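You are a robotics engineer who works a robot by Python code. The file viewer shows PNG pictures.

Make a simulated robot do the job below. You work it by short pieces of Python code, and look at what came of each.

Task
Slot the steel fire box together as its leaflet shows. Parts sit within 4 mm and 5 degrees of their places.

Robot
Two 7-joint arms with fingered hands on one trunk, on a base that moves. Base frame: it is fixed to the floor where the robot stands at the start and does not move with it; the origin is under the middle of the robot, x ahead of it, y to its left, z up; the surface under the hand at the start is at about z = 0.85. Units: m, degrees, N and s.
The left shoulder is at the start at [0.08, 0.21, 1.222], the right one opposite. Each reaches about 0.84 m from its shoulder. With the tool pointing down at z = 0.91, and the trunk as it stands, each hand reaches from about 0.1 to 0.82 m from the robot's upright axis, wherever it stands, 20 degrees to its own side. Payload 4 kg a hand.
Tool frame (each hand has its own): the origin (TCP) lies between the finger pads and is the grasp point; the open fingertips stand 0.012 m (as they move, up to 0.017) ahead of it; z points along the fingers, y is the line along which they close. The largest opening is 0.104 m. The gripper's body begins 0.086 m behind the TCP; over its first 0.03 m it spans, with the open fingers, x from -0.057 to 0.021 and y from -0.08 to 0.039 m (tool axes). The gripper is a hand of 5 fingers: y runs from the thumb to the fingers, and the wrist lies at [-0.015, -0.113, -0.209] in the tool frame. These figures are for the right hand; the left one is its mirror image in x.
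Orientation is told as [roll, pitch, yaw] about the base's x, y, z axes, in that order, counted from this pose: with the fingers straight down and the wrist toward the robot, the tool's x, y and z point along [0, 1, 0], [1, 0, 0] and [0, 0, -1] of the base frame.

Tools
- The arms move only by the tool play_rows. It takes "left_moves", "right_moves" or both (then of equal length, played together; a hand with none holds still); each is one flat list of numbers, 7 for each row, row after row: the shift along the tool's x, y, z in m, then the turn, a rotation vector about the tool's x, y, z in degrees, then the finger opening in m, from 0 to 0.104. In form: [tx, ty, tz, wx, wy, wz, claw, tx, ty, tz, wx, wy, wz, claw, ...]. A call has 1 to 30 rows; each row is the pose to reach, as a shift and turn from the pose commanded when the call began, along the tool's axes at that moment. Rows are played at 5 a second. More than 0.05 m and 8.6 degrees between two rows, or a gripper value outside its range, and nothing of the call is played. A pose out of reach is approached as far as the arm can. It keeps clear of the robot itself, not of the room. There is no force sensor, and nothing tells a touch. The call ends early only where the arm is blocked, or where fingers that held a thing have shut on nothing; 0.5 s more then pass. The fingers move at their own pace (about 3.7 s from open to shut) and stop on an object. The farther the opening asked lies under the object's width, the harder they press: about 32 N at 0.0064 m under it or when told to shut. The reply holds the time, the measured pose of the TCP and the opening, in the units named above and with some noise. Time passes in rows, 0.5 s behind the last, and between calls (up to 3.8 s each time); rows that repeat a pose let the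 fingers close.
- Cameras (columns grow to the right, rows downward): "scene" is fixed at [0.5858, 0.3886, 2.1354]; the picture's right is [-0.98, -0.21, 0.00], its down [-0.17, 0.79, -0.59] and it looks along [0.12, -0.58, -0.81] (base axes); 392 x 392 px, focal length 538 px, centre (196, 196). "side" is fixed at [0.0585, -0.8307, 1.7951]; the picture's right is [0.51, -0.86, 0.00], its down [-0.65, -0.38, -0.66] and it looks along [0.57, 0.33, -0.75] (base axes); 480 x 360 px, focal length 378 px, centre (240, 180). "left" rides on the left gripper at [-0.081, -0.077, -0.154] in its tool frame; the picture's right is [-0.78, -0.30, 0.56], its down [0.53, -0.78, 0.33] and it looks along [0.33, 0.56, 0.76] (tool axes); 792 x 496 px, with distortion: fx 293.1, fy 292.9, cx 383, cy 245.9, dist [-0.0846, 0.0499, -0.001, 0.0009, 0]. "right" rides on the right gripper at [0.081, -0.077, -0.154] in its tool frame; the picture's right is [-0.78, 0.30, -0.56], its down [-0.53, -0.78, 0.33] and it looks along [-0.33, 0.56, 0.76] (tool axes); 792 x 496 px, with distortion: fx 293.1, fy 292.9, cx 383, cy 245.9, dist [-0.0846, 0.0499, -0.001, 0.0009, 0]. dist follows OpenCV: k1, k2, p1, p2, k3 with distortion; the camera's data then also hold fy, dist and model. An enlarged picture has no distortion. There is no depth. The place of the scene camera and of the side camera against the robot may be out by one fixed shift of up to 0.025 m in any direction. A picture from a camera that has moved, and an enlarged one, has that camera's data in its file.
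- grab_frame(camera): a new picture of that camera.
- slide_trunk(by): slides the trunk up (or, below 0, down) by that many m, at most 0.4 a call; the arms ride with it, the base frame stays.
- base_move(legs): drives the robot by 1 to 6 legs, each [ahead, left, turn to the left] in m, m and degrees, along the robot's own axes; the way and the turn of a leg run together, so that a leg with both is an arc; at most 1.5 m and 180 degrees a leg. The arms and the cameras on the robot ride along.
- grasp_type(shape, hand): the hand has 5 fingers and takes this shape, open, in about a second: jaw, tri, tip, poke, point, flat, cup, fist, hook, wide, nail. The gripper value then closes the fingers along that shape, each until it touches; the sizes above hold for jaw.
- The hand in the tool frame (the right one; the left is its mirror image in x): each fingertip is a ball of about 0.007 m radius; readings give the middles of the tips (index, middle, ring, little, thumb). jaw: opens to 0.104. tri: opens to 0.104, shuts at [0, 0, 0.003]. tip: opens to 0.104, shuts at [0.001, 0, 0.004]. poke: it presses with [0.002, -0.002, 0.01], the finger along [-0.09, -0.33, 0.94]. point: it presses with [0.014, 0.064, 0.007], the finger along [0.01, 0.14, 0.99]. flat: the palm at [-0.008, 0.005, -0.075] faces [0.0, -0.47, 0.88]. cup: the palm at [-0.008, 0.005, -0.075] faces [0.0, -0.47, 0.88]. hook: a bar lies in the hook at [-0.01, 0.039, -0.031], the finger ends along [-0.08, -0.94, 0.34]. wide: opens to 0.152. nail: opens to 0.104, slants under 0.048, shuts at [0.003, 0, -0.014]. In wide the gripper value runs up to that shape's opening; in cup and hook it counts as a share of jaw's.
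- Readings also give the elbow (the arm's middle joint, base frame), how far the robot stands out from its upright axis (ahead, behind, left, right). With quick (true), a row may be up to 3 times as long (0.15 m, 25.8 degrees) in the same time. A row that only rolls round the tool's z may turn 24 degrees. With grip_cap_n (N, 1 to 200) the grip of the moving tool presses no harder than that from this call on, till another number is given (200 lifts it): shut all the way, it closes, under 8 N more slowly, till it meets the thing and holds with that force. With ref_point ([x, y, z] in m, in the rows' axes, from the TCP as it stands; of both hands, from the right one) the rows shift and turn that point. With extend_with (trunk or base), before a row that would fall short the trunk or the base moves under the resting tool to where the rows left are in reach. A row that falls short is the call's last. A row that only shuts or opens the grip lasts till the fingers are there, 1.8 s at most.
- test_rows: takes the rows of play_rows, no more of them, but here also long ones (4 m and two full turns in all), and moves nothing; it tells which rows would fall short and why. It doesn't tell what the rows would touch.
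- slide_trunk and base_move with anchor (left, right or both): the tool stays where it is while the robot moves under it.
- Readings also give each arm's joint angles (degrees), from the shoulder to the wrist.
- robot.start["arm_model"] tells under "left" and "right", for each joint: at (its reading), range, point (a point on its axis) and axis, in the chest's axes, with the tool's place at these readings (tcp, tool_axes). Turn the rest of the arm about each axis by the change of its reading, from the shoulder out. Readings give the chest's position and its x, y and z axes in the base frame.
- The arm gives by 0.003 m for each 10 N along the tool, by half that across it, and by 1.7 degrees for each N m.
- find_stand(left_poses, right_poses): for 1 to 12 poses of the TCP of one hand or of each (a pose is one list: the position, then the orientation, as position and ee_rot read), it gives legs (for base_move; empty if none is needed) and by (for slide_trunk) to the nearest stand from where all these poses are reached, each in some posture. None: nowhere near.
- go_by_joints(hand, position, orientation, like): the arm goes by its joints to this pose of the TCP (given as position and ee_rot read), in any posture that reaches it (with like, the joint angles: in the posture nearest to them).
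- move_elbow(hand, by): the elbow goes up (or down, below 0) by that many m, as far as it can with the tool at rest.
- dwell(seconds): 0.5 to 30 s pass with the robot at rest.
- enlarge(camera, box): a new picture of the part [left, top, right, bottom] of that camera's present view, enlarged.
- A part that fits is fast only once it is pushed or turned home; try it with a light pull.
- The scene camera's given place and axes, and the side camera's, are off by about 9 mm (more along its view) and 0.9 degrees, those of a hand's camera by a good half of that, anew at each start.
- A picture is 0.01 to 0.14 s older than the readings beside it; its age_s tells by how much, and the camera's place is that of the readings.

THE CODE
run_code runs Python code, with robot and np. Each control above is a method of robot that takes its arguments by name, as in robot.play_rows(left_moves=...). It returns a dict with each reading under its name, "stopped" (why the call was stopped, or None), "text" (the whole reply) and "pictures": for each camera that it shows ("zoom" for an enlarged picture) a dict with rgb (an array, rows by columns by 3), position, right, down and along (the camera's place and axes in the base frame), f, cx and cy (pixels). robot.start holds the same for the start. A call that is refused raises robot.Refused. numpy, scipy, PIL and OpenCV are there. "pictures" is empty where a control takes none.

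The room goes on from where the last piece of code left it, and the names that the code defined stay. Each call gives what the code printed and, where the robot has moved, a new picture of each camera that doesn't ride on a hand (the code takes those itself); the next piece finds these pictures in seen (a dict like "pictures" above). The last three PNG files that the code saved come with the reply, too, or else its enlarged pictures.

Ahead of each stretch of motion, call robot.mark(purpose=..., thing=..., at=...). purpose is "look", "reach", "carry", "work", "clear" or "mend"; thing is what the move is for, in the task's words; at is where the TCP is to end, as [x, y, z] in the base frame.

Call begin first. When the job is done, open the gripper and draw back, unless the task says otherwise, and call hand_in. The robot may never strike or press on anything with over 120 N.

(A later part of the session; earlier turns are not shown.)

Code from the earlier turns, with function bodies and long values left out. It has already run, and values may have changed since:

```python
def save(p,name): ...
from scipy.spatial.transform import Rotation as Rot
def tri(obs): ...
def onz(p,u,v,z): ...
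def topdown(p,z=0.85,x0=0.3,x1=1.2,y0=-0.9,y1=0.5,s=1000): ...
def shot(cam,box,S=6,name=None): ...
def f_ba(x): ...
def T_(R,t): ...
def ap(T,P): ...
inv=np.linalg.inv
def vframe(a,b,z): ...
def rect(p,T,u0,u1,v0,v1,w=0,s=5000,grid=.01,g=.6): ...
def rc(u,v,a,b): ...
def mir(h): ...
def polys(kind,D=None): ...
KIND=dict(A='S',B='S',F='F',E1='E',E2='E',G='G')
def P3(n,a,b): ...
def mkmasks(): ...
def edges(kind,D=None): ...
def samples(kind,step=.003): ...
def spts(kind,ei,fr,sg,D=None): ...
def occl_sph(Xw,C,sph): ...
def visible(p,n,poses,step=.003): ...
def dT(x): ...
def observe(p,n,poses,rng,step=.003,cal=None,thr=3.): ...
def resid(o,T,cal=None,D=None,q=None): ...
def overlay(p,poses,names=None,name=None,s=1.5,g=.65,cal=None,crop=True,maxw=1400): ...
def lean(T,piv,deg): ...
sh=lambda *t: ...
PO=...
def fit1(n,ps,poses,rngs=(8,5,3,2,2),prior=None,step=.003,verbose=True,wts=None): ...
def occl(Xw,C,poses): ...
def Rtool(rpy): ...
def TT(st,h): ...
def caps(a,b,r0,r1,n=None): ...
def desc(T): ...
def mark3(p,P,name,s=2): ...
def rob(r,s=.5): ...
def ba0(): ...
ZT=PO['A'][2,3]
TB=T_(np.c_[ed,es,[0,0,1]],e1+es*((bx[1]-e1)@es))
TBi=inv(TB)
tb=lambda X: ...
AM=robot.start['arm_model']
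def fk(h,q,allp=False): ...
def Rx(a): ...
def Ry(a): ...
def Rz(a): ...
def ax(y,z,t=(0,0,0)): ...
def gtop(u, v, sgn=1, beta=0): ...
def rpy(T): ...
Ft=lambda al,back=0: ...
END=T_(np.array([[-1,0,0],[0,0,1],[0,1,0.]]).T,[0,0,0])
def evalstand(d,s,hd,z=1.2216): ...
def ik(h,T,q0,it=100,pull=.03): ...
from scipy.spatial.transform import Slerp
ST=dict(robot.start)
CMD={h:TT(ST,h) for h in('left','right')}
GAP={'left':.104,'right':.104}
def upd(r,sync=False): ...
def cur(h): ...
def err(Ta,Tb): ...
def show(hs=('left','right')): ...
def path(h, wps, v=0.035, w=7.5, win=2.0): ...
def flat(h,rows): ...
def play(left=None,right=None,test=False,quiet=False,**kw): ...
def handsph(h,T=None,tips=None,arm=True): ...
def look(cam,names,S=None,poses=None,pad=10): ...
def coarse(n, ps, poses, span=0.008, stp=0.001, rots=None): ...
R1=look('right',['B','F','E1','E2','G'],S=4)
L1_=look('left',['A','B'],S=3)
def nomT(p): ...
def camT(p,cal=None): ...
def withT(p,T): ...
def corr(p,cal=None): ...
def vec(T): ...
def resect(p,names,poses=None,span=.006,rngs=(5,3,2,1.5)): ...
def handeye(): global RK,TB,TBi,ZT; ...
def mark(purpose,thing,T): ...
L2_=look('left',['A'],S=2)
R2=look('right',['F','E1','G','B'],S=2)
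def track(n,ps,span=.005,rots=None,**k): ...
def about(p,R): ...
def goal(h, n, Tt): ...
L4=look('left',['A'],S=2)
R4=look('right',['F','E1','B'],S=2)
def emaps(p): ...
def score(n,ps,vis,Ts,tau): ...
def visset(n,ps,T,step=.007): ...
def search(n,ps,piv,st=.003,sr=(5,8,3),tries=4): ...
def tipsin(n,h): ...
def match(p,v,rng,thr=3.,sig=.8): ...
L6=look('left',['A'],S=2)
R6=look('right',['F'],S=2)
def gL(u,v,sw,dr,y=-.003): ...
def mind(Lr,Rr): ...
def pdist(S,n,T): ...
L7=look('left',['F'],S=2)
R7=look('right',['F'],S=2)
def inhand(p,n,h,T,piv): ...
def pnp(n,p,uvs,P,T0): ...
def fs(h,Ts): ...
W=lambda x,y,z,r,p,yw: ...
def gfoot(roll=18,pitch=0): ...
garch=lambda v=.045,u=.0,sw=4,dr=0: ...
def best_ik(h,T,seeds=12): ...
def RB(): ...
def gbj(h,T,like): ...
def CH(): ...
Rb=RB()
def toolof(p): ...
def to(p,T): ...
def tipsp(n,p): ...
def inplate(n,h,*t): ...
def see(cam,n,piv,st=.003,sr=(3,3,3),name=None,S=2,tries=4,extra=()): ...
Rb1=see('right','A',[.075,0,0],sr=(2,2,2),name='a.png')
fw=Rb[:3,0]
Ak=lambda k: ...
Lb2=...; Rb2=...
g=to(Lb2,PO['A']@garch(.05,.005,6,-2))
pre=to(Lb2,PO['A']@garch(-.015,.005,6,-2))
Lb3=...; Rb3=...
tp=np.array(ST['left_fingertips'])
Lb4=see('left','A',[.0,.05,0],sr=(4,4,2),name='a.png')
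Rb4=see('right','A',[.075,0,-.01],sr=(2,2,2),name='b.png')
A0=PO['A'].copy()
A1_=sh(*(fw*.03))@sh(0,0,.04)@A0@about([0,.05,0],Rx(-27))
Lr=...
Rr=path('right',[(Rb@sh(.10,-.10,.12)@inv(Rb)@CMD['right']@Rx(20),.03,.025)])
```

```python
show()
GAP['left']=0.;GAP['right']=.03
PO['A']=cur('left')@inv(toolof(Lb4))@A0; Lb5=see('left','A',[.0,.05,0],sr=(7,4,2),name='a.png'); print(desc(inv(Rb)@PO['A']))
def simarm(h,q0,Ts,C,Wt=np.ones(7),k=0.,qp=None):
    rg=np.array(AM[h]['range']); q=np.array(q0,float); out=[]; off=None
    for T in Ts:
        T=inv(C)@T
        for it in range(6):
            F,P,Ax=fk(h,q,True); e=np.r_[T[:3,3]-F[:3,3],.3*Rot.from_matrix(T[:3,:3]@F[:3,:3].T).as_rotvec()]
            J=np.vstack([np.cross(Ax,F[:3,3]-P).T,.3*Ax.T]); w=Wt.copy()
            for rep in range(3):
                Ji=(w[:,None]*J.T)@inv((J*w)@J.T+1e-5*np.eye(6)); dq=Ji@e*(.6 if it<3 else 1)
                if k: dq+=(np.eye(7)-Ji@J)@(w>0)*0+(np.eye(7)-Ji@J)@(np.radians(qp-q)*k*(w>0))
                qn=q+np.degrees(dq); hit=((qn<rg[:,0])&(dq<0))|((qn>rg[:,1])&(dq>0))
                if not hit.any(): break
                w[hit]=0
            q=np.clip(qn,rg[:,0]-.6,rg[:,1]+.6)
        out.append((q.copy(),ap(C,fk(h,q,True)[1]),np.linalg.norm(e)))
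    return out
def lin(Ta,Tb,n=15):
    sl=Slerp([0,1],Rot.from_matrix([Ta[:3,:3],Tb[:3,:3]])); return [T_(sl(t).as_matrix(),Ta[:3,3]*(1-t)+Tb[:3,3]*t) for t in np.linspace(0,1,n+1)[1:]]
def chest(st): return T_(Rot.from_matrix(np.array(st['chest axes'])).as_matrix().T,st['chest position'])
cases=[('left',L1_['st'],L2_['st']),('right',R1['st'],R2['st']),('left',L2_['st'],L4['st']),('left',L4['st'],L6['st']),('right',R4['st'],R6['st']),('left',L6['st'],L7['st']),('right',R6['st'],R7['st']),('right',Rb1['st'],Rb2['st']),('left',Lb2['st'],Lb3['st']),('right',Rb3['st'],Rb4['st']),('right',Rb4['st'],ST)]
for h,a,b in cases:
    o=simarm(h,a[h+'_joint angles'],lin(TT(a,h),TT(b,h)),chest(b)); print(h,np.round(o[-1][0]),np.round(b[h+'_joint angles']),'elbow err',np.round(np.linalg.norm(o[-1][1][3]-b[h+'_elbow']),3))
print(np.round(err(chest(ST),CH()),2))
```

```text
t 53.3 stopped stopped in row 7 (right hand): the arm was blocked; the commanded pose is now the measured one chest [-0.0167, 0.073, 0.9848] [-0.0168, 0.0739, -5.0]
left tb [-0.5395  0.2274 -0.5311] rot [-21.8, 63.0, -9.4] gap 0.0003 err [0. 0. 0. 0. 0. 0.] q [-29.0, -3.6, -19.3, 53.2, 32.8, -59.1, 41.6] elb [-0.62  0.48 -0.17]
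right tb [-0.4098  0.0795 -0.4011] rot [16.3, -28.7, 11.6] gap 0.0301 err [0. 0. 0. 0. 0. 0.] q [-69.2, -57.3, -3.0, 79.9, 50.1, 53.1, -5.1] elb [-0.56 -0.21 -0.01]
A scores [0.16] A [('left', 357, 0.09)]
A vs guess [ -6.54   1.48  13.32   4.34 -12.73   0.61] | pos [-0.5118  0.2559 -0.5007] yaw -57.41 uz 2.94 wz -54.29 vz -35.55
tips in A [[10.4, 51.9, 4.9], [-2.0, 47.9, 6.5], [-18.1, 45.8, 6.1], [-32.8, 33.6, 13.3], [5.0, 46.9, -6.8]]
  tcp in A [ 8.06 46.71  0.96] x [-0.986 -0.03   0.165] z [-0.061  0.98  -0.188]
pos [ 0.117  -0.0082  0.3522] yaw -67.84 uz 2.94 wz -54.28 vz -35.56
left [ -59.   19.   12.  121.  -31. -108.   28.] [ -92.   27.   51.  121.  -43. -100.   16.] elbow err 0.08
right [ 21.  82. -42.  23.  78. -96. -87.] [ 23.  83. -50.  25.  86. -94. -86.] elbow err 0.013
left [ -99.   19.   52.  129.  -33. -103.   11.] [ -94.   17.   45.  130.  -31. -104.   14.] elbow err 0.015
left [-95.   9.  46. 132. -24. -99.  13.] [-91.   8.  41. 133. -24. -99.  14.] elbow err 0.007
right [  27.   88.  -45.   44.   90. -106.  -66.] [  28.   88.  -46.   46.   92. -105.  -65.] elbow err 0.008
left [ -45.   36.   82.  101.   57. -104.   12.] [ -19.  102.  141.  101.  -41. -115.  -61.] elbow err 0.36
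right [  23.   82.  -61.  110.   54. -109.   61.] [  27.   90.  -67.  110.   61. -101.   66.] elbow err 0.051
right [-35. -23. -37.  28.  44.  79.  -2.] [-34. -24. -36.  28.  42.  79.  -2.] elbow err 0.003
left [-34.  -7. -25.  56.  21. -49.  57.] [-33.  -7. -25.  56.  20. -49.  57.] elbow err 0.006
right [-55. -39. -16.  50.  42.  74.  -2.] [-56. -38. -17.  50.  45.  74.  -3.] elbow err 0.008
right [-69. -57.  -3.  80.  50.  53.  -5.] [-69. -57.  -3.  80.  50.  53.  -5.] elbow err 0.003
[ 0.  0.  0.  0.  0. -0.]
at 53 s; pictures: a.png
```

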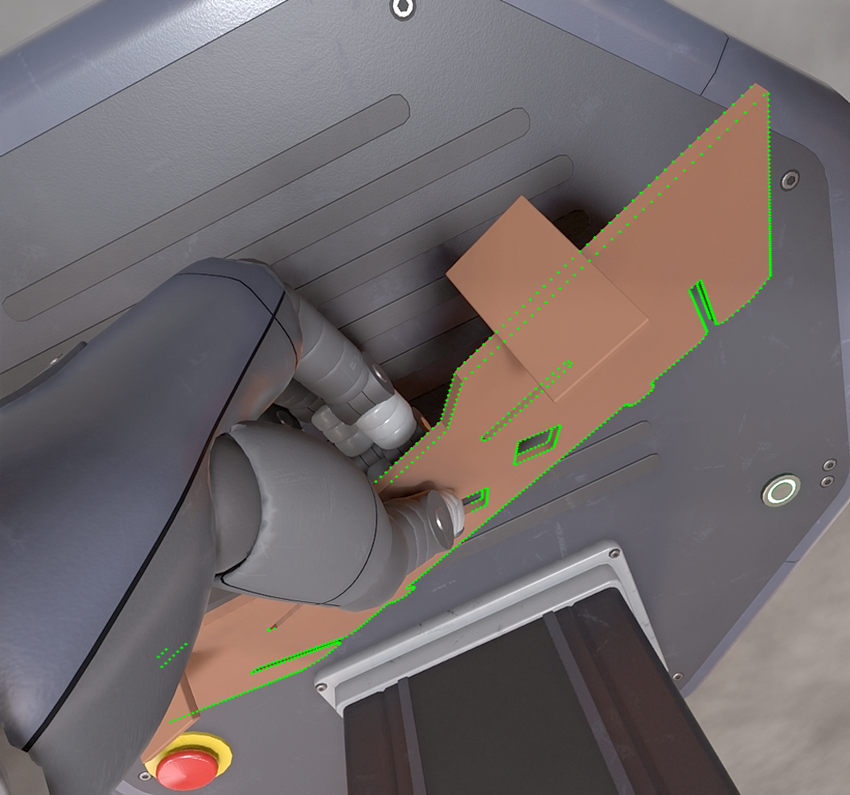

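```python
Tp=TT(L7['st'],'right')@T_(np.array([[0,1,0],[0,0,-1],[-1,0,0.]]).T,[0.003,0,0])
save(rect(L7,Tp,-.10,.06,-.02,.16,s=5500),'a.png')
```

```text
at 53 s; pictures: a.png
```

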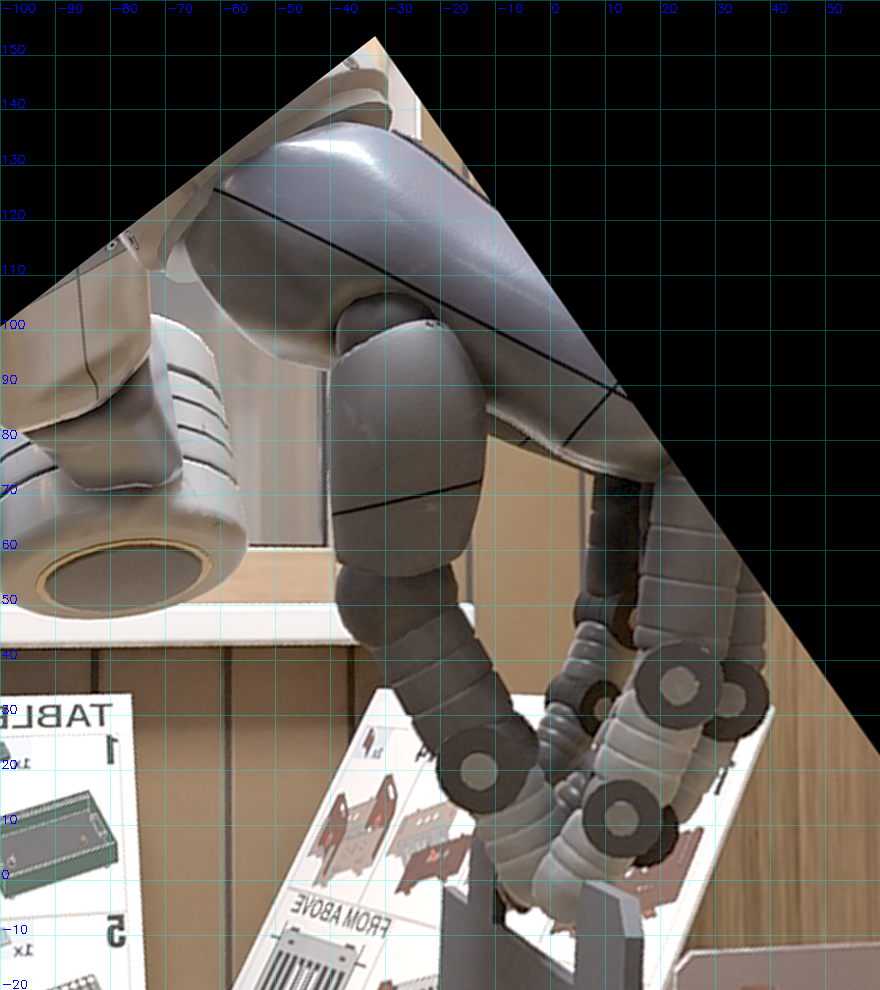

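```python
mark('mend','right elbow clear of the side table',cur('right'))
r=robot.move_elbow(hand='right',by=-.08); upd(r); show(['right'])
def pred(h,rows,every=3):
    o=simarm(h,ST[h+'_joint angles'],[T for T,g in rows],CH()); rg=np.array(AM[h]['range'])
    print(h,'elbow',[np.round(tb(P[3])[0],2).tolist() for q,P,e in o[::every]+o[-1:]],'q end',np.round(o[-1][0]),'min marg',np.round(np.min([np.minimum(q-rg[:,0],rg[:,1]-q) for q,P,e in o],0)),'err %.4f'%max(e for q,P,e in o))
    return o
A0=PO['A'].copy()
A1_=sh(*(fw*.06))@sh(0,0,.05)@A0@about([0,.05,0],Rx(-31)@Ry(3))
Lr=path('left',[(goal('left','A',A1_),0,.012)],w=4.5); pred('left',Lr)
t_=robot.test_rows(left_moves=flat('left',Lr))['text'].split('\n')[0]; print(t_)
mark('mend','side plate that fell on the base: lift it',Lr[-1][0])
if 'every row' in t_ and play(Lr):
    PO['A']=A1_; print(ST['left_fingertips']); Lb6=see('left','A',[.0,.05,0],sr=(5,4,2),name='a.png'); print(desc(inv(Rb)@PO['A']))
```

```text
t 56.1 stopped None chest [-0.0171, 0.0729, 0.9846] [-0.0168, 0.0738, -5.0]
right tb [-0.4095  0.0799 -0.4013] rot [16.3, -28.7, 11.5] gap 0.0301 err [ 0.2  0.4 -0.2 -0.  -0.  -0.1] q [11.8, -41.6, 26.6, 79.9, -75.3, 68.2, 63.4] elb [-0.73  0.06 -0.08]
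left elbow [[-0.62, 0.48, -0.17], [-0.58, 0.47, -0.17], [-0.5, 0.44, -0.15], [-0.47, 0.43, -0.14]] q end [-27.  27. -11.   3.  57. -79.   8.] min marg [ 78.  63. 128.   1. 107.  36. 132.] err 0.0053
every row is in reach
t 58.6 stopped None chest [-0.017, 0.0716, 0.9841] [-0.0168, 0.0738, -5.0]
left tb [-0.4834  0.2372 -0.4819] rot [-108.2, 74.4, -94.3] gap 0.0008 err [-1.9 -0.3 -0.4  0.9 -0.6  0.3] q [-26.8, 27.1, -10.7, 3.3, 56.6, -78.2, 8.0] elb [-0.47  0.44 -0.14]
[[-0.0036, 0.0061, 0.0042], [0.0107, 0.0039, 0.0014], [0.0279, 0.0014, -0.0009], [0.0427, 0.003, -0.0127], [0.0001, -0.008, 0.0024]]
A scores [0.15] A [('left', 377, 0.12)]
A vs guess [-3.55 -1.53  1.18  0.37 -0.53  1.75] | pos [-0.4479  0.2691 -0.4746] yaw -55.98 uz 5.91 wz -82.09 vz -5.24
tips in A [[10.2, 51.4, 5.4], [-3.9, 47.4, 6.1], [-21.1, 43.7, 6.8], [-34.4, 31.7, 12.9], [4.7, 46.6, -7.4]]
  tcp in A [ 6.16 45.85  0.83] x [-0.986 -0.055  0.16 ] z [-0.085  0.979 -0.185]
pos [ 0.1822 -0.0068  0.3783] yaw -66.40 uz 5.91 wz -82.08 vz -5.25
at 59 s; pictures: scene, side, a.png
```

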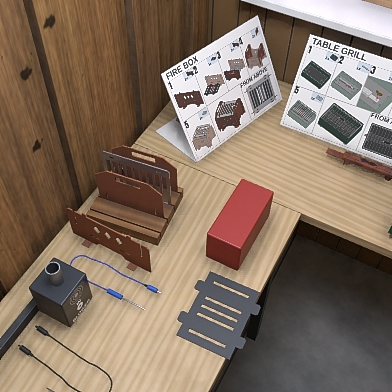

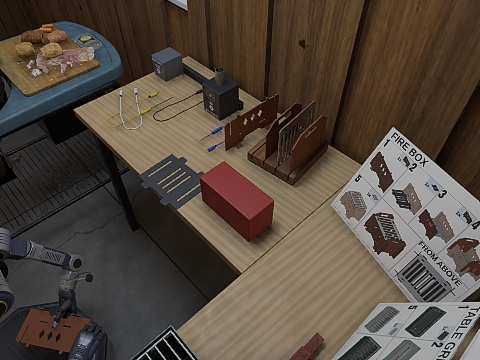

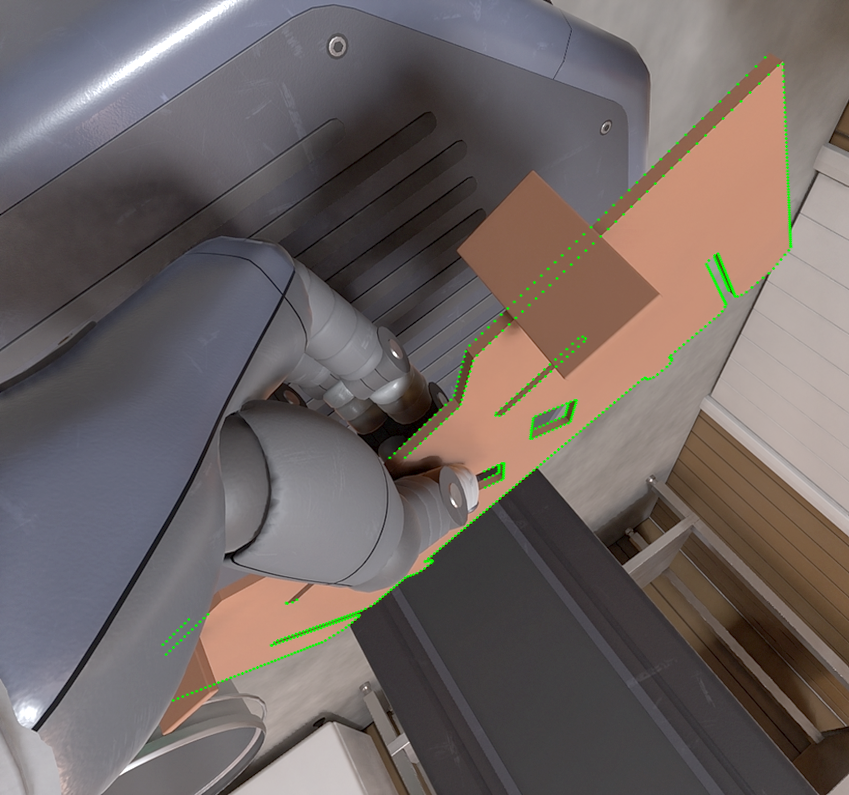

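```python
GA_L=inv(PO['A'])@toolof(Lb6)    # left tool in the plate's frame
DC=.108; S_R=.187; S_L=S_R+.15
SD=T_(np.array([[1,0,0],[0,0,1],[0,-1,0.]]).T,[0,0,0])   # u=+d, v=up, w=-s
Ah=TB@sh(.135,.32,.13)@Rz(15)@SD@Rx(68)@sh(0,-.063,0); print(desc(TBi@Ah))
def gR(u,v,sw=6,dr=-2,beta=0,sgn=1): return sh(u,v,0)@Rz(-beta)@ax([0,0,sgn],[0,-1,0])@Rx(dr)@Rz(-sw)@sh(0,.001,-.003)
gAR=gR(-.016,.072,sgn=-1)
Apark=TB@sh(.11,.415,0)@SD
FLAT=T_(np.array([[-1,0,0],[0,1,0],[0,0,-1.]]).T,[0,0,0])  # u to the robot, v left, w down
Fpick=TB@sh(.024,.26,.0015)@FLAT
Fm=lambda al,back=0:TB@sh(DC,S_R,.0395)@Rx(al)@sh(0,.075+back,0)@FLAT
gpress=sh(-.025,.008,-.009)@ax([-1,0,0],[0,0,1])
poses={'L hand':('left',Ah@GA_L),'L pick':('left',Fpick@gL(.035,.03,3,3)),'L prepick':('left',Fpick@sh(.09,0,0)@gL(.035,.03,3,3)),'L mate':('left',Fm(12)@gL(.035,.03,3,11)),'L out':('left',Fm(12)@sh(.1,0,0)@gL(.035,.03,3,5)),
'R hand':('right',Ah@gAR),'R park':('right',Apark@gAR),'R press0':('right',TB@sh(.07,.134,.0015)@Rz(92)@FLAT@gpress),'R press1':('right',Fpick@gpress),'R B':('right',PO['B']@gR(0,.057)),'R B10':('right',PO['B']@gR(0,.057,beta=10)),'R Bput':('right',TB@sh(DC,S_R,0)@END@gR(0,.057,11)),'R Amate':('right',TB@sh(DC,S_L,.03)@SD@gAR),
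'R E1':('right',PO['E1']@gR(0,.11,beta=20)),'R E2':('right',PO['E2']@gR(0,.11,beta=20))}
def evalstand(d,s,hd,z):
    C=TB@sh(d,s,z-ZT)@Rz(hd)
    for k,(h,T) in poses.items():
        q0=[0,0,0,80,40,-60,60] if h=='left' else [40,60,-60,80,70,-80,-60]
        q,e,m,P=ik(h,inv(C)@T,q0); print('%-9s'%k,np.round(q),'err %.3f marg %.0f'%(e,m),'elb',np.round(ap(TBi@C,P[3])[0],2),'wr(chest)',np.round(P[5],2),'wr',np.round(ap(TBi@C,P[5])[0],2))
evalstand(-.29,.08,25,1.255)
```

```text
pos [0.1199 0.3764 0.1064] yaw 15.00 uz 0.00 wz -68.00 vz 22.00
L hand    [ 23.  37. -31.  43. 102. -99.  66.] err 0.000 marg 16 elb [-0.21  0.43  0.15] wr(chest) [ 0.52  0.29 -0.3 ] wr [0.06 0.56 0.1 ]
L pick    [ 22. -48. -19. 109.  48. -23. 100.] err 0.000 marg 18 elb [-0.47  0.14  0.21] wr(chest) [ 0.14  0.15 -0.3 ] wr [-0.23  0.27  0.1 ]
L prepick [  9. -61.  -5. 112.  90. -21.  65.] err 0.000 marg 5 elb [-0.53  0.15  0.27] wr(chest) [ 0.05  0.18 -0.3 ] wr [-0.32  0.27  0.1 ]
L mate    [ 37. -42. -37. 107.  34. -19.  99.] err 0.000 marg 24 elb [-0.42  0.12  0.19] wr(chest) [ 0.2   0.1  -0.28] wr [-0.16  0.26  0.12]
L out     [ 18. -56. -20. 119.  40. -14.  97.] err 0.000 marg 10 elb [-0.5   0.13  0.25] wr(chest) [ 0.11  0.14 -0.26] wr [-0.25  0.25  0.15]
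R hand    [  15.   20.  -22.   66.  115.  -81. -105.] err 0.000 marg 34 elb [-0.05 -0.07  0.11] wr(chest) [ 0.45 -0.21 -0.3 ] wr [0.21 0.09 0.1 ]
R park    [  1.  55. -64.  70.  58. -61. -16.] err 0.000 marg 54 elb [0.09 0.   0.22] wr(chest) [ 0.46  0.02 -0.12] wr [0.12 0.3  0.28]
R press0  [  73.   41. -109.  111.   54.  -61.  -26.] err 0.000 marg 34 elb [-0.01 -0.24  0.18] wr(chest) [ 0.32 -0.19 -0.18] wr [0.08 0.05 0.22]
R press1  [ -22.   18.  -39.   93.  -26. -102.   78.] err 0.000 marg 13 elb [-0.07 -0.03  0.11] wr(chest) [ 0.28  0.06 -0.18] wr [-0.06  0.25  0.22]
R B       [ 23.  71. -44.  14.  81. -79. -90.] err 0.000 marg 12 elb [ 0.15 -0.08  0.29] wr(chest) [ 0.62 -0.39 -0.14] wr [ 0.44 -0.01  0.27]
R B10     [ 33.  63. -51.  38.  80. -71. -83.] err 0.000 marg 36 elb [ 0.13 -0.13  0.26] wr(chest) [ 0.59 -0.37 -0.14] wr [ 0.4  -0.01  0.27]
R Bput    [ 55.  41. -83. 103.  66. -73. -38.] err 0.000 marg 42 elb [ 0.03 -0.19  0.18] wr(chest) [ 0.39 -0.19 -0.14] wr [0.14 0.07 0.27]
R Amate   [ 18.  54. -71.  89.  60. -67. -12.] err 0.000 marg 48 elb [ 0.11 -0.07  0.22] wr(chest) [ 0.43 -0.05 -0.09] wr [0.12 0.22 0.31]
R E1      [  51.   68.  -56.   46.   87.  -80. -100.] err 0.000 marg 35 elb [ 0.11 -0.21  0.28] wr(chest) [ 0.53 -0.49 -0.08] wr [ 0.39 -0.14  0.33]
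R E2      [  54.   72.  -53.   31.   89.  -87. -115.] err 0.000 marg 28 elb [ 0.11 -0.23  0.3 ] wr(chest) [ 0.5  -0.58 -0.08] wr [ 0.41 -0.24  0.33]
at 59 s; pictures: none, as the robot has not moved
```

```python
mark('mend','side plate that fell on the base: carry it up',sh(0,0,.27)@cur('left'))
r=robot.slide_trunk(by=.27); upd(r,True); show()
PO['A']=cur('left')@inv(GA_L); Lb7=see('left','A',[.0,.05,0],sr=(3,3,2))
GA_L=inv(PO['A'])@toolof(Lb7)
S2=TB@sh(-.29,.08,-ZT)@Rz(25); M=RB()@inv(S2)
tL=M@sh(0,0,.03)@Ah@GA_L
mid=lin(CMD['left'],tL,2)[0]; mid=Rb@sh(-.03,.0,.03)@inv(Rb)@mid
Lr=path('left',[(sh(0,0,.05)@CMD['left'],0,.025),(mid,0,.028),(tL,0,.028)],w=5,win=3); o=pred('left',Lr)
def corners(n,T): return tb(ap(T,np.c_[polys(KIND[n])[0],np.zeros(len(polys(KIND[n])[0]))]))
print(len(Lr),[np.round([corners('A',T@inv(GA_L))[:,0].max(),corners('A',T@inv(GA_L))[:,2].min()],2).tolist() for T,g in Lr[::2]])
print([round(pdist(handsph('right'),'A',T@inv(GA_L)),3) for T,g in Lr[::2]])
tR=M@sh(0,0,.09)@Ah@sh(0,.11,0)@gAR
qR,e,m,P=ik('right',inv(CH())@tR,[25,30,-35,75,110,-80,-100]); print(qR,e,m,tb(tR[:3,3]))
q0=np.array(ST['right_joint angles'])
for k in np.linspace(0,1,9):
    T,P,_=fk('right',q0+(qR-q0)*k,True); T=CH()@T; print(np.round(tb(T[:3,3])[0],2),np.round(tb(ap(CH(),P[3]))[0],2),round(pdist(handsph('right',T,arm=False),'A',PO['A']),3),round(pdist(handsph('right',T,arm=False),'A',tL@inv(GA_L)),3))
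```

```text
t 62.6 stopped None chest [-0.0165, 0.0733, 1.2549] [-0.0168, 0.0738, -5.0]
left tb [-0.4841  0.2377 -0.2129] rot [-108.2, 74.4, -94.3] gap 0.0009 err [0. 0. 0. 0. 0. 0.] q [-27.0, 27.5, -10.8, 2.3, 57.0, -77.9, 7.6] elb [-0.47  0.43  0.13]
right tb [-0.409   0.0793 -0.1313] rot [16.3, -28.7, 11.6] gap 0.0301 err [0. 0. 0. 0. 0. 0.] q [11.9, -41.5, 26.6, 79.8, -75.4, 68.4, 63.5] elb [-0.72  0.07  0.19]
A scores [0.16] A [('left', 359, 0.1)]
A vs guess [ 2.08  1.67  3.78 -0.05 -1.47  0.43] | pos [-0.448   0.2704 -0.2047] yaw -55.59 uz 6.81 wz -80.58 vz -6.49
tips in A [[10.3, 51.5, 5.6], [-3.8, 47.5, 6.2], [-21.7, 44.7, 5.6], [-34.3, 31.6, 12.9], [5.0, 46.5, -7.1]]
  tcp in A [ 6.34 45.9   1.11] x [-0.987 -0.061  0.147] z [-0.091  0.974 -0.208]
left elbow [[-0.48, 0.44, 0.12], [-0.54, 0.46, 0.11], [-0.55, 0.47, 0.1], [-0.54, 0.47, 0.11], [-0.53, 0.48, 0.11], [-0.5, 0.5, 0.12], [-0.47, 0.51, 0.13], [-0.44, 0.51, 0.14], [-0.44, 0.51, 0.15]] q end [   8.   35.    3.   47.   83. -109.   72.] min marg [ 81.  78. 134.   4.  81.   0. 100.] err 0.0000
23 [[-0.38, -0.23], [-0.37, -0.2], [-0.35, -0.16], [-0.31, -0.11], [-0.27, -0.08], [-0.23, -0.04], [-0.19, -0.0], [-0.15, 0.03], [-0.11, 0.06], [-0.07, 0.09], [-0.04, 0.12], [-0.03, 0.14]]
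[np.float64(0.058), np.float64(0.039), np.float64(0.028), np.float64(0.035), np.float64(0.083), np.float64(0.132), np.float64(0.19), np.float64(0.231), np.float64(0.266), np.float64(0.304), np.float64(0.341), np.float64(0.346)]
[ 34.5439  23.9363 -26.0243  86.6475 117.0707 -85.5225 -78.2148] 6.477960491212108e-17 29.477498304336507 [[-0.1718  0.2552  0.2665]]
[-0.41  0.08 -0.13] [-0.73  0.07  0.19] 0.059 0.361
[-0.27  0.02 -0.09] [-0.69  0.07  0.16] 0.156 0.341
[-0.18 -0.04 -0.07] [-0.66  0.07  0.14] 0.175 0.305
[-0.13 -0.06 -0.07] [-0.62  0.07  0.12] 0.214 0.273
[-0.09 -0.01 -0.07] [-0.58  0.07  0.11] 0.25 0.232
[-0.05  0.08 -0.03] [-0.54  0.06  0.1 ] 0.319 0.192
[-0.04  0.17  0.05] [-0.5   0.04  0.1 ] 0.389 0.156
[-0.09  0.24  0.16] [-0.46  0.02  0.11] 0.432 0.037
[-0.17  0.26  0.27] [-0.42  0.    0.12] 0.463 0.074
at 63 s; pictures: scene, side, 467_zoom.png, 468_zoom.png
```

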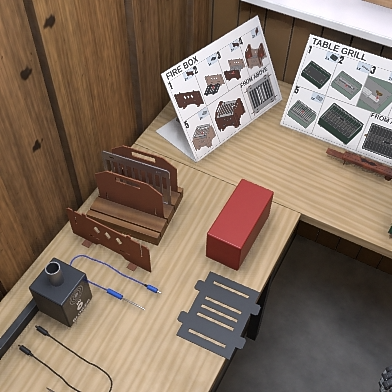

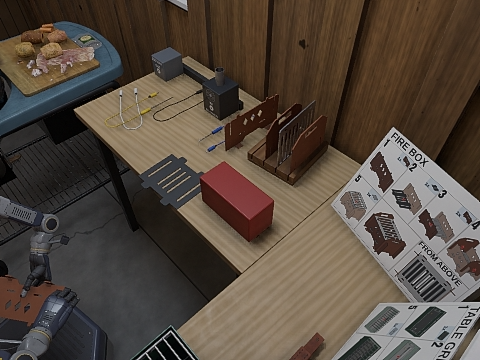

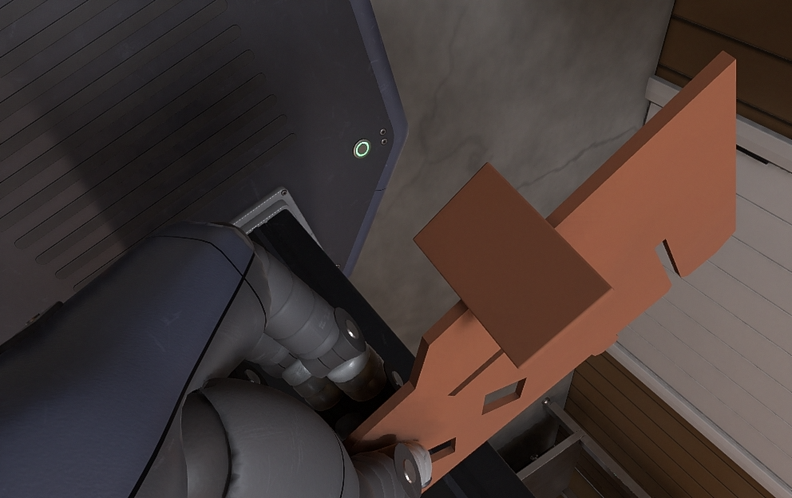

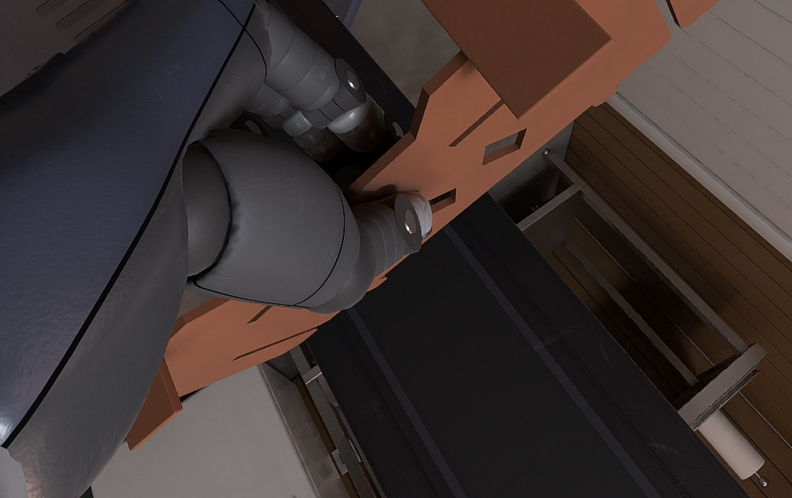

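```python
def tabled(S):   # clearance of spheres to the two table tops and the red box
    X=tb(S[:,:3]); o=[]
    for lo,hi in[((0,-.26,-.05),(.6,.72,0)),((-1.2,-.9,-.05),(.6,-.26,0)),((.078,-.212,0),(.179,.002,.113)),((-.55,-.6,0),(-.23,-.26,.16))]:
        o.append((np.linalg.norm(X-np.clip(X,lo,hi),axis=1)-S[:,3]).min())
    return np.array(o)
def armsph(h,T,P): return np.vstack([handsph(h,T,arm=False),caps(P[5],P[3],.05,.06),caps(P[3],P[1],.06,.07)])
tR=TB@sh(-.13,-.11,-.03)@TBi@M@sh(0,0,.09)@Ah@sh(0,.11,0)@gAR@Rx(-10)
qR,e,m,P=ik('right',inv(CH())@tR,[50,10,-35,110,100,-75,-60]); print(qR,e,m,tb(tR[:3,3]),rpy(tR),'at S2:',tb((inv(M)@tR)[:3,3]),tabled(armsph('right',inv(M)@tR,ap(inv(M)@CH(),P))),P[3])
for k in np.linspace(0,1,9):
    T,P,_=fk('right',q0+(qR-q0)*k,True); T=CH()@T; S=armsph('right',T,ap(CH(),P)); print(np.round(tb(T[:3,3])[0],2),np.round(tabled(S),2),round(pdist(S,'A',PO['A']),3))
Ac=PO['A']@sh(0,.063,0); print(desc(TBi@Ac),desc(TBi@M@Ah@sh(0,.063,0)))
def Aw(d,s,z,yaw,up): return TB@sh(d,s,z)@Rz(yaw)@SD@Rx(90-up)@sh(0,-.063,0)
Lr=path('left',[(Aw(-.49,.24,-.16,-40,-3)@GA_L,0,.025),(Aw(-.38,.30,-.02,5,5)@GA_L,0,.028),(tL,0,.028)],w=5.5,win=3); o=pred('left',Lr)
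print(len(Lr),[np.round([corners('A',T@inv(GA_L))[:,0].max(),corners('A',T@inv(GA_L))[:,2].min()],2).tolist() for T,g in Lr[::2]])
S=armsph('right',tR,ap(CH(),fk('right',qR,True)[1])); print(np.round([pdist(S,'A',T@inv(GA_L)) for T,g in Lr[::2]],3))
print(np.min([tabled(armsph('left',T,oo[1])) for (T,g),oo in zip(Lr,o)],0),np.round(tb(o[-1][1][5]),2))
```

```text
[  52.5431    0.5087  -13.9747   97.297   124.6469 -115.      -72.3278] 0.0008736475653173473 0.0 [[-0.3018  0.1452  0.2365]] [-29.3689 -78.4465 105.9291] at S2: [[0.0505 0.0677 0.2365]] [ 0.0757  0.1473 -0.0145  0.1427] [ 0.0634 -0.1985 -0.2996]
[-0.41  0.08 -0.13] [0.36 0.14 0.45 0.14] 0.059
[-0.29 -0.01 -0.1 ] [0.26 0.16 0.35 0.16] 0.161
[-0.25 -0.09 -0.1 ] [0.22 0.11 0.31 0.12] 0.179
[-0.24 -0.11 -0.13] [0.22 0.09 0.3  0.11] 0.21
[-0.22 -0.05 -0.14] [0.19 0.13 0.28 0.15] 0.228
[-0.18  0.04 -0.09] [0.14 0.18 0.23 0.17] 0.245
[-0.17  0.12  0.02] [0.12 0.18 0.21 0.16] 0.256
[-0.21  0.16  0.15] [0.21 0.18 0.25 0.14] 0.257
[-0.3   0.15  0.24] [0.27 0.19 0.3  0.13] 0.252
pos [-0.4991  0.2343 -0.2119] yaw -55.59 uz 6.81 wz -80.58 vz -6.49 pos [-0.1565  0.3681  0.13  ] yaw 0.42 uz -0.01 wz -67.99 vz 22.01
left elbow [[-0.48, 0.44, 0.13], [-0.55, 0.47, 0.1], [-0.61, 0.46, 0.1], [-0.64, 0.45, 0.11], [-0.66, 0.44, 0.11], [-0.61, 0.46, 0.1], [-0.54, 0.48, 0.11], [-0.48, 0.5, 0.13], [-0.44, 0.51, 0.15], [-0.44, 0.51, 0.15]] q end [   7.   35.    6.   47.   81. -110.   72.] min marg [ 81.  56. 135.   2.  83.   5. 100.] err 0.0000
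25 [[-0.38, -0.23], [-0.36, -0.2], [-0.34, -0.16], [-0.32, -0.12], [-0.29, -0.09], [-0.27, -0.06], [-0.24, -0.03], [-0.2, 0.01], [-0.16, 0.04], [-0.12, 0.07], [-0.08, 0.1], [-0.04, 0.13], [-0.03, 0.14]]
[0.252 0.238 0.217 0.205 0.191 0.172 0.158 0.159 0.182 0.158 0.152 0.158 0.166]
[0.1356 0.5068 0.4288 0.5211] [[-0.16  0.62  0.13]]
at 63 s; pictures: none, as the robot has not moved
```

```python
for qR in ([60,30,-50,105,95,-80,-65],[55,35,-55,110,95,-80,-60],[50,30,-50,115,100,-85,-60]):
    qR=np.array(qR,float); T,P,_=fk('right',qR,True); tR=CH()@T; C2=inv(M)@CH()
    print(qR,tb(tR[:3,3]),'S2',tb((C2@T)[:3,3]),np.round(tabled(armsph('right',C2@T,ap(C2,P))),3),'plate',round(pdist(armsph('right',tR,ap(CH(),P)),'A',tL@inv(GA_L)),3))
    cl=[]
    for k in np.linspace(0,1,17):
        Tk,Pk,_=fk('right',q0+(qR-q0)*k,True); cl.append(tabled(armsph('right',CH()@Tk,ap(CH(),Pk))))
    print('  way',np.round(np.min(cl,0),3))
    Ts=lin(C2@T,sh(0,0,.03)@Ah@sh(0,.075,0)@gAR,8)+lin(sh(0,0,.03)@Ah@sh(0,.075,0)@gAR,sh(0,0,.03)@Ah@gAR,4)+lin(sh(0,0,.03)@Ah@gAR,Apark@gAR,10)
    o=simarm('right',qR,Ts,C2); print('  then',np.round(o[11][0]),np.round(o[-1][0]),np.round(np.min([tabled(armsph('right',T,oo[1])) for T,oo in zip(Ts,o)],0),3))
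```

```text
[ 60.  30. -50. 105.  95. -80. -65.] [[-0.1714  0.2138  0.2242]] S2 [[0.1595 0.1669 0.2242]] [0.079 0.104 0.027 0.153] plate 0.082
  way [0.046 0.137 0.058 0.136]
  then [  32.   24.  -48.   71.  126.  -72. -104.] [  3.  58. -70.  70.  62. -57. -13.] [ 0.06   0.105 -0.041  0.151]
[ 55.  35. -55. 110.  95. -80. -60.] [[-0.2183  0.2575  0.2334]] S2 [[0.1031 0.1974 0.2334]] [0.09  0.114 0.023 0.171] plate 0.048
  way [0.06  0.137 0.058 0.126]
  then [  33.   24.  -49.   71.  127.  -72. -104.] [  3.  59. -71.  70.  63. -57. -13.] [ 0.06   0.11  -0.041  0.158]
[ 50.  30. -50. 115. 100. -85. -60.] [[-0.2761  0.2778  0.2611]] S2 [[0.042  0.2025 0.2611]] [0.077 0.116 0.028 0.17 ] plate 0.065
  way [0.067 0.137 0.076 0.138]
  then [  30.   23.  -46.   71.  125.  -73. -103.] [  2.  57. -67.  70.  60. -59. -15.] [ 0.06   0.114 -0.042  0.157]
at 63 s; pictures: none, as the robot has not moved
```

```python
for qR in ([50,55,-80,112,120,-85,-60],[55,65,-92,112,130,-85,-65],[55,70,-95,118,125,-85,-55]):
    qR=np.array(qR,float); T,P,_=fk('right',qR,True); tR=CH()@T; C2=inv(M)@CH()
    print(qR,tb(tR[:3,3]),'S2',tb((C2@T)[:3,3]),np.round(tabled(armsph('right',C2@T,ap(C2,P))),3),'plate',np.min([pdist(armsph('right',tR,ap(CH(),P)),'A',T_l@inv(GA_L)) for T_l,g in Lr]))
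    cl=[]
    for k in np.linspace(0,1,17):
        Tk,Pk,_=fk('right',q0+(qR-q0)*k,True); cl.append(tabled(armsph('right',CH()@Tk,ap(CH(),Pk))))
    print('  way',np.round(np.min(cl,0),3),np.round(err(C2@T,sh(0,0,.03)@Ah@gAR)))
    Ts=lin(C2@T,sh(0,0,.03)@Ah@sh(0,.075,0)@gAR,8)+lin(sh(0,0,.03)@Ah@sh(0,.075,0)@gAR,sh(0,0,.03)@Ah@gAR,4)+lin(sh(0,0,.03)@Ah@gAR,Apark@gAR,10)
    o=simarm('right',qR,Ts,C2); print('  then',np.round(o[11][0]),np.round(o[-1][0]),np.round(np.min([tabled(armsph('right',T,oo[1])) for T,oo in zip(Ts,o)],0),3))
```

```text
[ 50.  55. -80. 112. 120. -85. -60.] [[-0.3896  0.2583  0.21  ]] S2 [[-0.0629  0.155   0.21  ]] [0.168 0.176 0.055 0.22 ] plate 0.08257357830116728
  way [0.075 0.137 0.082 0.097] [-218.  -96.   45.  -44.   -8.   40.]
  then [  40.   29.  -64.   71.  136.  -67. -108.] [  5.  76. -97.  70.  83. -40.  -6.] [ 0.06   0.109 -0.034  0.163]
[ 55.  65. -92. 112. 130. -85. -65.] [[-0.4134  0.2139  0.1964]] S2 [[-0.0748  0.1061  0.1963]] [0.181 0.218 0.105 0.23 ] plate 0.09995045293519716
  way [0.084 0.137 0.085 0.092] [-243. -140.   31.  -48.   -3.   49.]
  then [  43.   33.  -72.   71.  143.  -65. -111.] [  -2.   95. -126.   70.  120.  -20.  -14.] [ 0.06   0.113 -0.029  0.169]
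[ 55.  70. -95. 118. 125. -85. -55.] [[-0.4346  0.1838  0.1816]] S2 [[-0.0877  0.0716  0.1816]] [0.175 0.243 0.13  0.237] plate 0.10437263198475727
  way [0.092 0.137 0.103 0.098] [-265. -169.   16.  -61.   -1.   49.]
  then [  43.   33.  -72.   71.  143.  -65. -111.] [  -1.   94. -124.   70.  117.  -21.  -13.] [ 0.06   0.112 -0.029  0.168]
at 63 s; pictures: none, as the robot has not moved
```

```python
def family(h,T,q0,n=40,stp=6):
    q,e,m,P=ik(h,T,q0,pull=0); out=[(q,m,P)]
    for sg in(1,-1):
        qq=q.copy(); prev=None; lst=[]
        for i in range(n):
            F,P,Ax=fk(h,qq,True); nv=np.linalg.svd(np.vstack([np.cross(Ax,F[:3,3]-P).T,.3*Ax.T]))[2][-1]
            nv=nv*(sg*np.sign(nv[2]) if prev is None else np.sign(nv@prev)); prev=nv
            qq,e,m,P=ik(h,T,qq+nv*stp,it=20,pull=0)
            if m<1 or e>.002: break
            lst.append((qq,m,P))
        out=out+lst if sg>0 else lst[::-1]+out
    return out
Hn=sh(0,0,.03)@Ah@gAR
for q,m,P in family('right',inv(C2)@Hn,[43,33,-72,71,143,-65,-111],stp=12): print(np.round(q),round(m),np.round(tb(ap(C2,P[3]))[0],2),np.round(tabled(armsph('right',Hn,ap(C2,P))),3))
```

```text
[  45.   41.  -85.   71.  158.  -61. -119.] 6 [ 0.05 -0.16  0.18] [ 0.082  0.14  -0.019  0.201]
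[  44.   37.  -79.   71.  151.  -63. -115.] 13 [ 0.03 -0.15  0.16] [ 0.082  0.132 -0.024  0.194]
[  43.   33.  -72.   71.  143.  -65. -111.] 21 [ 0.01 -0.14  0.15] [ 0.082  0.129 -0.029  0.187]
[  40.   29.  -64.   71.  136.  -67. -108.] 28 [-0.   -0.13  0.14] [ 0.077  0.129 -0.034  0.183]
[  36.   26.  -56.   71.  131.  -70. -105.] 33 [-0.01 -0.12  0.13] [ 0.069  0.133 -0.038  0.181]
[  31.   24.  -47.   71.  125.  -72. -103.] 39 [-0.03 -0.1   0.12] [ 0.064  0.139 -0.041  0.18 ]
[  26.   22.  -38.   71.  121.  -75. -102.] 40 [-0.03 -0.09  0.12] [ 0.061  0.147 -0.044  0.181]
[  20.   20.  -29.   71.  117.  -77. -100.] 38 [-0.04 -0.08  0.12] [ 0.059  0.155 -0.044  0.183]
[ 14.  19. -20.  71. 114. -79. -99.] 36 [-0.05 -0.07  0.11] [ 0.059  0.164 -0.042  0.186]
[  7.  19. -10.  71. 110. -81. -99.] 34 [-0.06 -0.06  0.11] [ 0.058  0.173 -0.038  0.189]
[  0.  19.  -1.  71. 107. -83. -98.] 32 [-0.06 -0.04  0.11] [ 0.058  0.183 -0.033  0.192]
[ -6.  19.   8.  71. 104. -85. -97.] 30 [-0.07 -0.03  0.11] [ 0.059  0.193 -0.027  0.196]
[-13.  19.  17.  71. 101. -87. -97.] 28 [-0.07 -0.02  0.11] [ 0.06   0.203 -0.021  0.2  ]
[-19.  20.  27.  71.  98. -90. -96.] 25 [-0.08 -0.01  0.11] [ 0.062  0.215 -0.014  0.204]
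[-25.  21.  36.  71.  94. -92. -96.] 23 [-0.08  0.    0.12] [ 0.064  0.229 -0.007  0.21 ]
[-31.  23.  45.  71.  90. -95. -96.] 20 [-0.08  0.02  0.12] [0.067 0.244 0.001 0.216]
[-36.  26.  54.  71.  86. -98. -96.] 17 [-0.09  0.04  0.13] [0.072 0.262 0.009 0.222]
[ -40.   29.   63.   71.   81. -102.  -97.] 13 [-0.09  0.05  0.14] [0.078 0.282 0.018 0.23 ]
[ -43.   33.   71.   71.   75. -106.  -97.] 9 [-0.09  0.08  0.15] [0.082 0.301 0.029 0.237]
[ -45.   37.   79.   71.   69. -110.  -99.] 5 [-0.09  0.1   0.16] [0.082 0.32  0.037 0.243]
at 63 s; pictures: none, as the robot has not moved
```

```python
S2=TB@sh(-.29,.17,-ZT)@Rz(25); M=RB()@inv(S2); C2=inv(M)@CH(); Ah=Aw(.135,.41,.165,15,22); Apark=TB@sh(.11,.43,0)@SD; tL=M@Ah@GA_L
qR=np.array([50,40,-62,114,105,-85,-60.]); T,P,_=fk('right',qR,True); tR=CH()@T
Lr=path('left',[(Aw(-.49,.24,-.16,-40,-3)@GA_L,0,.025),(Aw(-.38,.31,-.02,5,5)@GA_L,0,.028),(tL,0,.028)],w=5.5,win=3)
c1=tabled(armsph('right',C2@T,ap(C2,P))); c2=np.min([pdist(armsph('right',tR,ap(CH(),P)),'A',T_l@inv(GA_L)) for T_l,g in Lr]); print(tb(tR[:3,3]),c1,c2)
for qR in ([62,45,-68,112,110,-80,-60.],[65,50,-75,112,115,-80,-60.]):
    qR=np.array(qR); T,P,_=fk('right',qR,True); tR=CH()@T
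    c1=tabled(armsph('right',C2@T,ap(C2,P))); c2=np.min([pdist(armsph('right',tR,ap(CH(),P)),'A',T_l@inv(GA_L)) for T_l,g in Lr]); print(tb(tR[:3,3]),c1,c2)
    cl=[]
    for k in np.linspace(0,1,17):
        Tk,Pk,_=fk('right',q0+(qR-q0)*k,True); cl.append(tabled(armsph('right',CH()@Tk,ap(CH(),Pk))))
    print('  way',np.round(np.min(cl,0),3))
    Ts=lin(C2@T,Ah@sh(0,.075,0)@gAR,8)+lin(Ah@sh(0,.075,0)@gAR,Ah@gAR,4)+lin(Ah@gAR,Apark@gAR,10)
    o=simarm('right',qR,Ts,C2); print('  then',np.round(o[11][0]),np.round(o[-1][0]),np.round(np.min([tabled(armsph('right',T,oo[1])) for T,oo in zip(Ts,o)],0),3))
```

```text
[[-0.3179  0.2852  0.2379]] [0.1069 0.1849 0.0124 0.2433] 0.05270341155621217
[[-0.2802  0.2509  0.2369]] [0.1253 0.1689 0.0309 0.2215] 0.05891015272659476
  way [0.073 0.137 0.062 0.08 ]
  then [  38.   27.  -59.   72.  132.  -69. -105.] [ 21.  60. -84.  86.  66. -55.  -9.] [ 0.06   0.161 -0.025  0.209]
[[-0.3033  0.2398  0.2235]] [0.1459 0.175  0.0446 0.2213] 0.0567807171662213
  way [0.08  0.137 0.068 0.065]
  then [  39.   29.  -63.   72.  135.  -67. -107.] [ 21.  67. -92.  86.  71. -48.  -6.] [ 0.06   0.158 -0.024  0.205]
at 63 s; pictures: none, as the robot has not moved
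```

```python
S2=TB@sh(-.31,.28,-ZT)@Rz(18); M=RB()@inv(S2); C2=inv(M)@CH(); Ah=Aw(.135,.42,.165,12,27); tL=M@Ah@GA_L
Lr=path('left',[(Aw(-.49,.24,-.16,-40,-3)@GA_L,0,.025),(Aw(-.38,.30,-.02,5,5)@GA_L,0,.028),(tL,0,.028)],w=5.5,win=3); oL=pred('left',Lr); print(tb(ap(inv(M),oL[-1][1][5])),tabled(armsph('left',Ah@GA_L,ap(inv(M),oL[-1][1]))))
for qR in ([65,50,-75,112,115,-80,-60.],[70,45,-68,106,110,-80,-62.]):
    qR=np.array(qR); T,P,_=fk('right',qR,True); tR=CH()@T
    c1=tabled(armsph('right',C2@T,ap(C2,P))); c2=np.min([pdist(armsph('right',tR,ap(CH(),P)),'A',T_l@inv(GA_L)) for T_l,g in Lr]); print(tb(tR[:3,3]),c1,c2)
    cl=[]
    for k in np.linspace(0,1,17):
        Tk,Pk,_=fk('right',q0+(qR-q0)*k,True); cl.append(tabled(armsph('right',CH()@Tk,ap(CH(),Pk))))
    print('  way',np.round(np.min(cl,0),3))
    Ts=lin(C2@T,Ah@sh(0,.075,0)@gAR,8)+lin(Ah@sh(0,.075,0)@gAR,Ah@gAR,4)+lin(Ah@gAR,Apark@gAR,10)
    o=simarm('right',qR,Ts,C2); print('  then',np.round(o[11][0]),np.round(o[-1][0]),np.round(np.min([tabled(armsph('right',T,oo[1])) for T,oo in zip(Ts,o)],0),3))
```

```text
left elbow [[-0.48, 0.44, 0.13], [-0.55, 0.47, 0.1], [-0.61, 0.46, 0.1], [-0.64, 0.45, 0.11], [-0.66, 0.44, 0.11], [-0.62, 0.45, 0.1], [-0.57, 0.47, 0.1], [-0.51, 0.48, 0.11], [-0.48, 0.49, 0.12], [-0.48, 0.49, 0.12]] q end [   2.   26.    4.   58.   90. -101.   75.] min marg [ 81.  56. 135.   2.  74.  13.  97.] err 0.0000
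[[0.0792 0.662  0.1091]] [0.0589 0.696  0.4193 0.7246]
[[-0.3033  0.2398  0.2235]] [0.1482 0.2179 0.0829 0.2167] 0.03134048732696514
  way [0.08  0.137 0.068 0.065]
  then [ 49.  31. -66.  76. 131. -74. -99.] [ 34.  61. -89.  94.  74. -56. -22.] [0.06  0.211 0.016 0.21 ]
[[-0.2261  0.2037  0.2217]] [0.1343 0.2061 0.0807 0.1979] 0.03440341230828446
  way [0.063 0.137 0.046 0.066]
  then [ 47.  30. -63.  76. 128. -75. -98.] [ 33.  56. -84.  94.  71. -61. -24.] [0.06  0.207 0.018 0.201]
at 63 s; pictures: none, as the robot has not moved
```

```python
qR=np.array([77,45,-68,108,110,-80,-62.]); T,P,_=fk('right',qR,True); tR=CH()@T
cl=[]
for k in np.linspace(0,1,17):
    Tk,Pk,_=fk('right',q0+(qR-q0)*k,True); cl.append(tabled(armsph('right',CH()@Tk,ap(CH(),Pk))))
c2=np.min([pdist(armsph('right',tR,ap(CH(),P)),'A',T_l@inv(GA_L)) for T_l,g in Lr]); print(np.min(cl,0),c2,tabled(armsph('right',C2@T,ap(C2,P))))
assert np.min(cl)>.035 and c2>.04
mark('mend','side plate: right hand comes up to take it by its top edge',tR); gbj('right',tR,qR)
Lb8=see('left','A',[.0,.05,0],sr=(3,3,2))
print(robot.test_rows(left_moves=flat('left',Lr))['text'].split('\n')[0])
```

```text
[0.0698 0.1372 0.057  0.0571] 0.06167300223108937 [0.142  0.1973 0.0937 0.1742]
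Traceback (most recent call last):
  File "code63", line 8, in <module>
    mark('mend','side plate: right hand comes up to take it by its top edge',tR); gbj('right',tR,qR)
                                                                                  ~~~^^^^^^^^^^^^^^^
  File "code44", line 3, in gbj
    r=robot.go_by_joints(hand=h,position=[float(x) for x in T[:3,3]],orientation=[float(x) for x in rpy(T)],like=[float(x) for x in like]); upd(r)
Refused: it found no way there; nothing moved
at 63 s; pictures: scene, side
```

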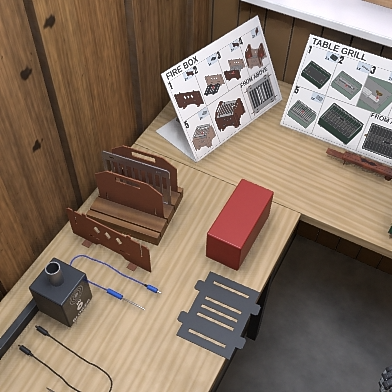

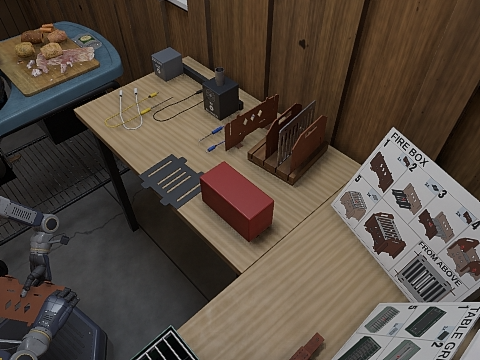

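```python
def jpath(h,qs,gap,n=10,**k):
    qs=[np.array(ST[h+'_joint angles'])]+[np.array(q,float) for q in qs]; off=CMD[h]@inv(CH()@fk(h,qs[0])); wp=[]
    for a,b in zip(qs[:-1],qs[1:]): wp+=[(off@CH()@fk(h,a+(b-a)*t),gap) for t in np.linspace(0,1,n+1)[1:]]
    return path(h,wp,**k)
for mid in ([],[[30,-25,0,115,-10,-10,10]],[[40,-15,-10,125,10,-25,0]]):
    Rr=jpath('right',mid+[qR],.03,v=.04,w=7.8); o=pred('right',Rr,4)
    S=[armsph('right',T,oo[1]) for (T,g),oo in zip(Rr,o)]; print(len(Rr),np.min([tabled(s) for s in S],0),min(pdist(s,'A',PO['A']) for s in S)); play(None,Rr,test=True)
```

```text
right elbow [[-0.72, 0.07, 0.19], [-0.68, 0.1, 0.16], [-0.62, 0.12, 0.13], [-0.55, 0.07, 0.1], [-0.47, 0.03, 0.11], [-0.44, 0.01, 0.11], [-0.43, -0.01, 0.12], [-0.42, -0.02, 0.12], [-0.42, -0.02, 0.12]] q end [  44.   26.  -21.  107.   90. -106.  -58.] min marg [ 54.  25. 121.  40.  74.   9. 109.] err 0.0000
29 [0.0674 0.1379 0.0558 0.1383] 0.06573203410167205
29 rows: every row is in reach
right fingertips at the last pose, as now bent (base frame): [[0.361, -0.082, 1.086], [0.377, -0.086, 1.088], [0.393, -0.093, 1.093], [0.405, -0.101, 1.106], [0.359, -0.121, 1.063]]
right elbow [[-0.72, 0.07, 0.19], [-0.69, 0.11, 0.17], [-0.66, 0.14, 0.15], [-0.62, -0.0, 0.13], [-0.53, -0.08, 0.13], [-0.45, -0.22, 0.28], [-0.45, -0.2, 0.26], [-0.45, -0.21, 0.27], [-0.45, -0.21, 0.27]] q end [-98. -63.  95. 107. 127. -64. -72.] min marg [  9.   0.  52.  33.  37.  48. 100.] err 0.0000
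29 [0.1316 0.1377 0.1158 0.0417] 0.06614804410524011
29 rows: every row is in reach
right fingertips at the last pose, as now bent (base frame): [[0.361, -0.082, 1.086], [0.377, -0.086, 1.088], [0.393, -0.093, 1.093], [0.405, -0.101, 1.106], [0.359, -0.121, 1.063]]
right elbow [[-0.72, 0.07, 0.19], [-0.69, 0.11, 0.17], [-0.65, 0.13, 0.15], [-0.64, 0.02, 0.13], [-0.55, -0.05, 0.12], [-0.48, -0.2, 0.24], [-0.45, -0.2, 0.25], [-0.45, -0.2, 0.26], [-0.45, -0.21, 0.26]] q end [-98. -62.  96. 107. 126. -65. -71.] min marg [  9.   0.  51.  24.  38.  47. 101.] err 0.0000
30 [0.1518 0.1377 0.1679 0.0388] 0.06619826424923127
30 rows: every row is in reach
right fingertips at the last pose, as now bent (base frame): [[0.361, -0.082, 1.086], [0.377, -0.086, 1.088], [0.393, -0.093, 1.093], [0.405, -0.101, 1.106], [0.359, -0.121, 1.063]]
at 63 s; pictures: scene, side
```

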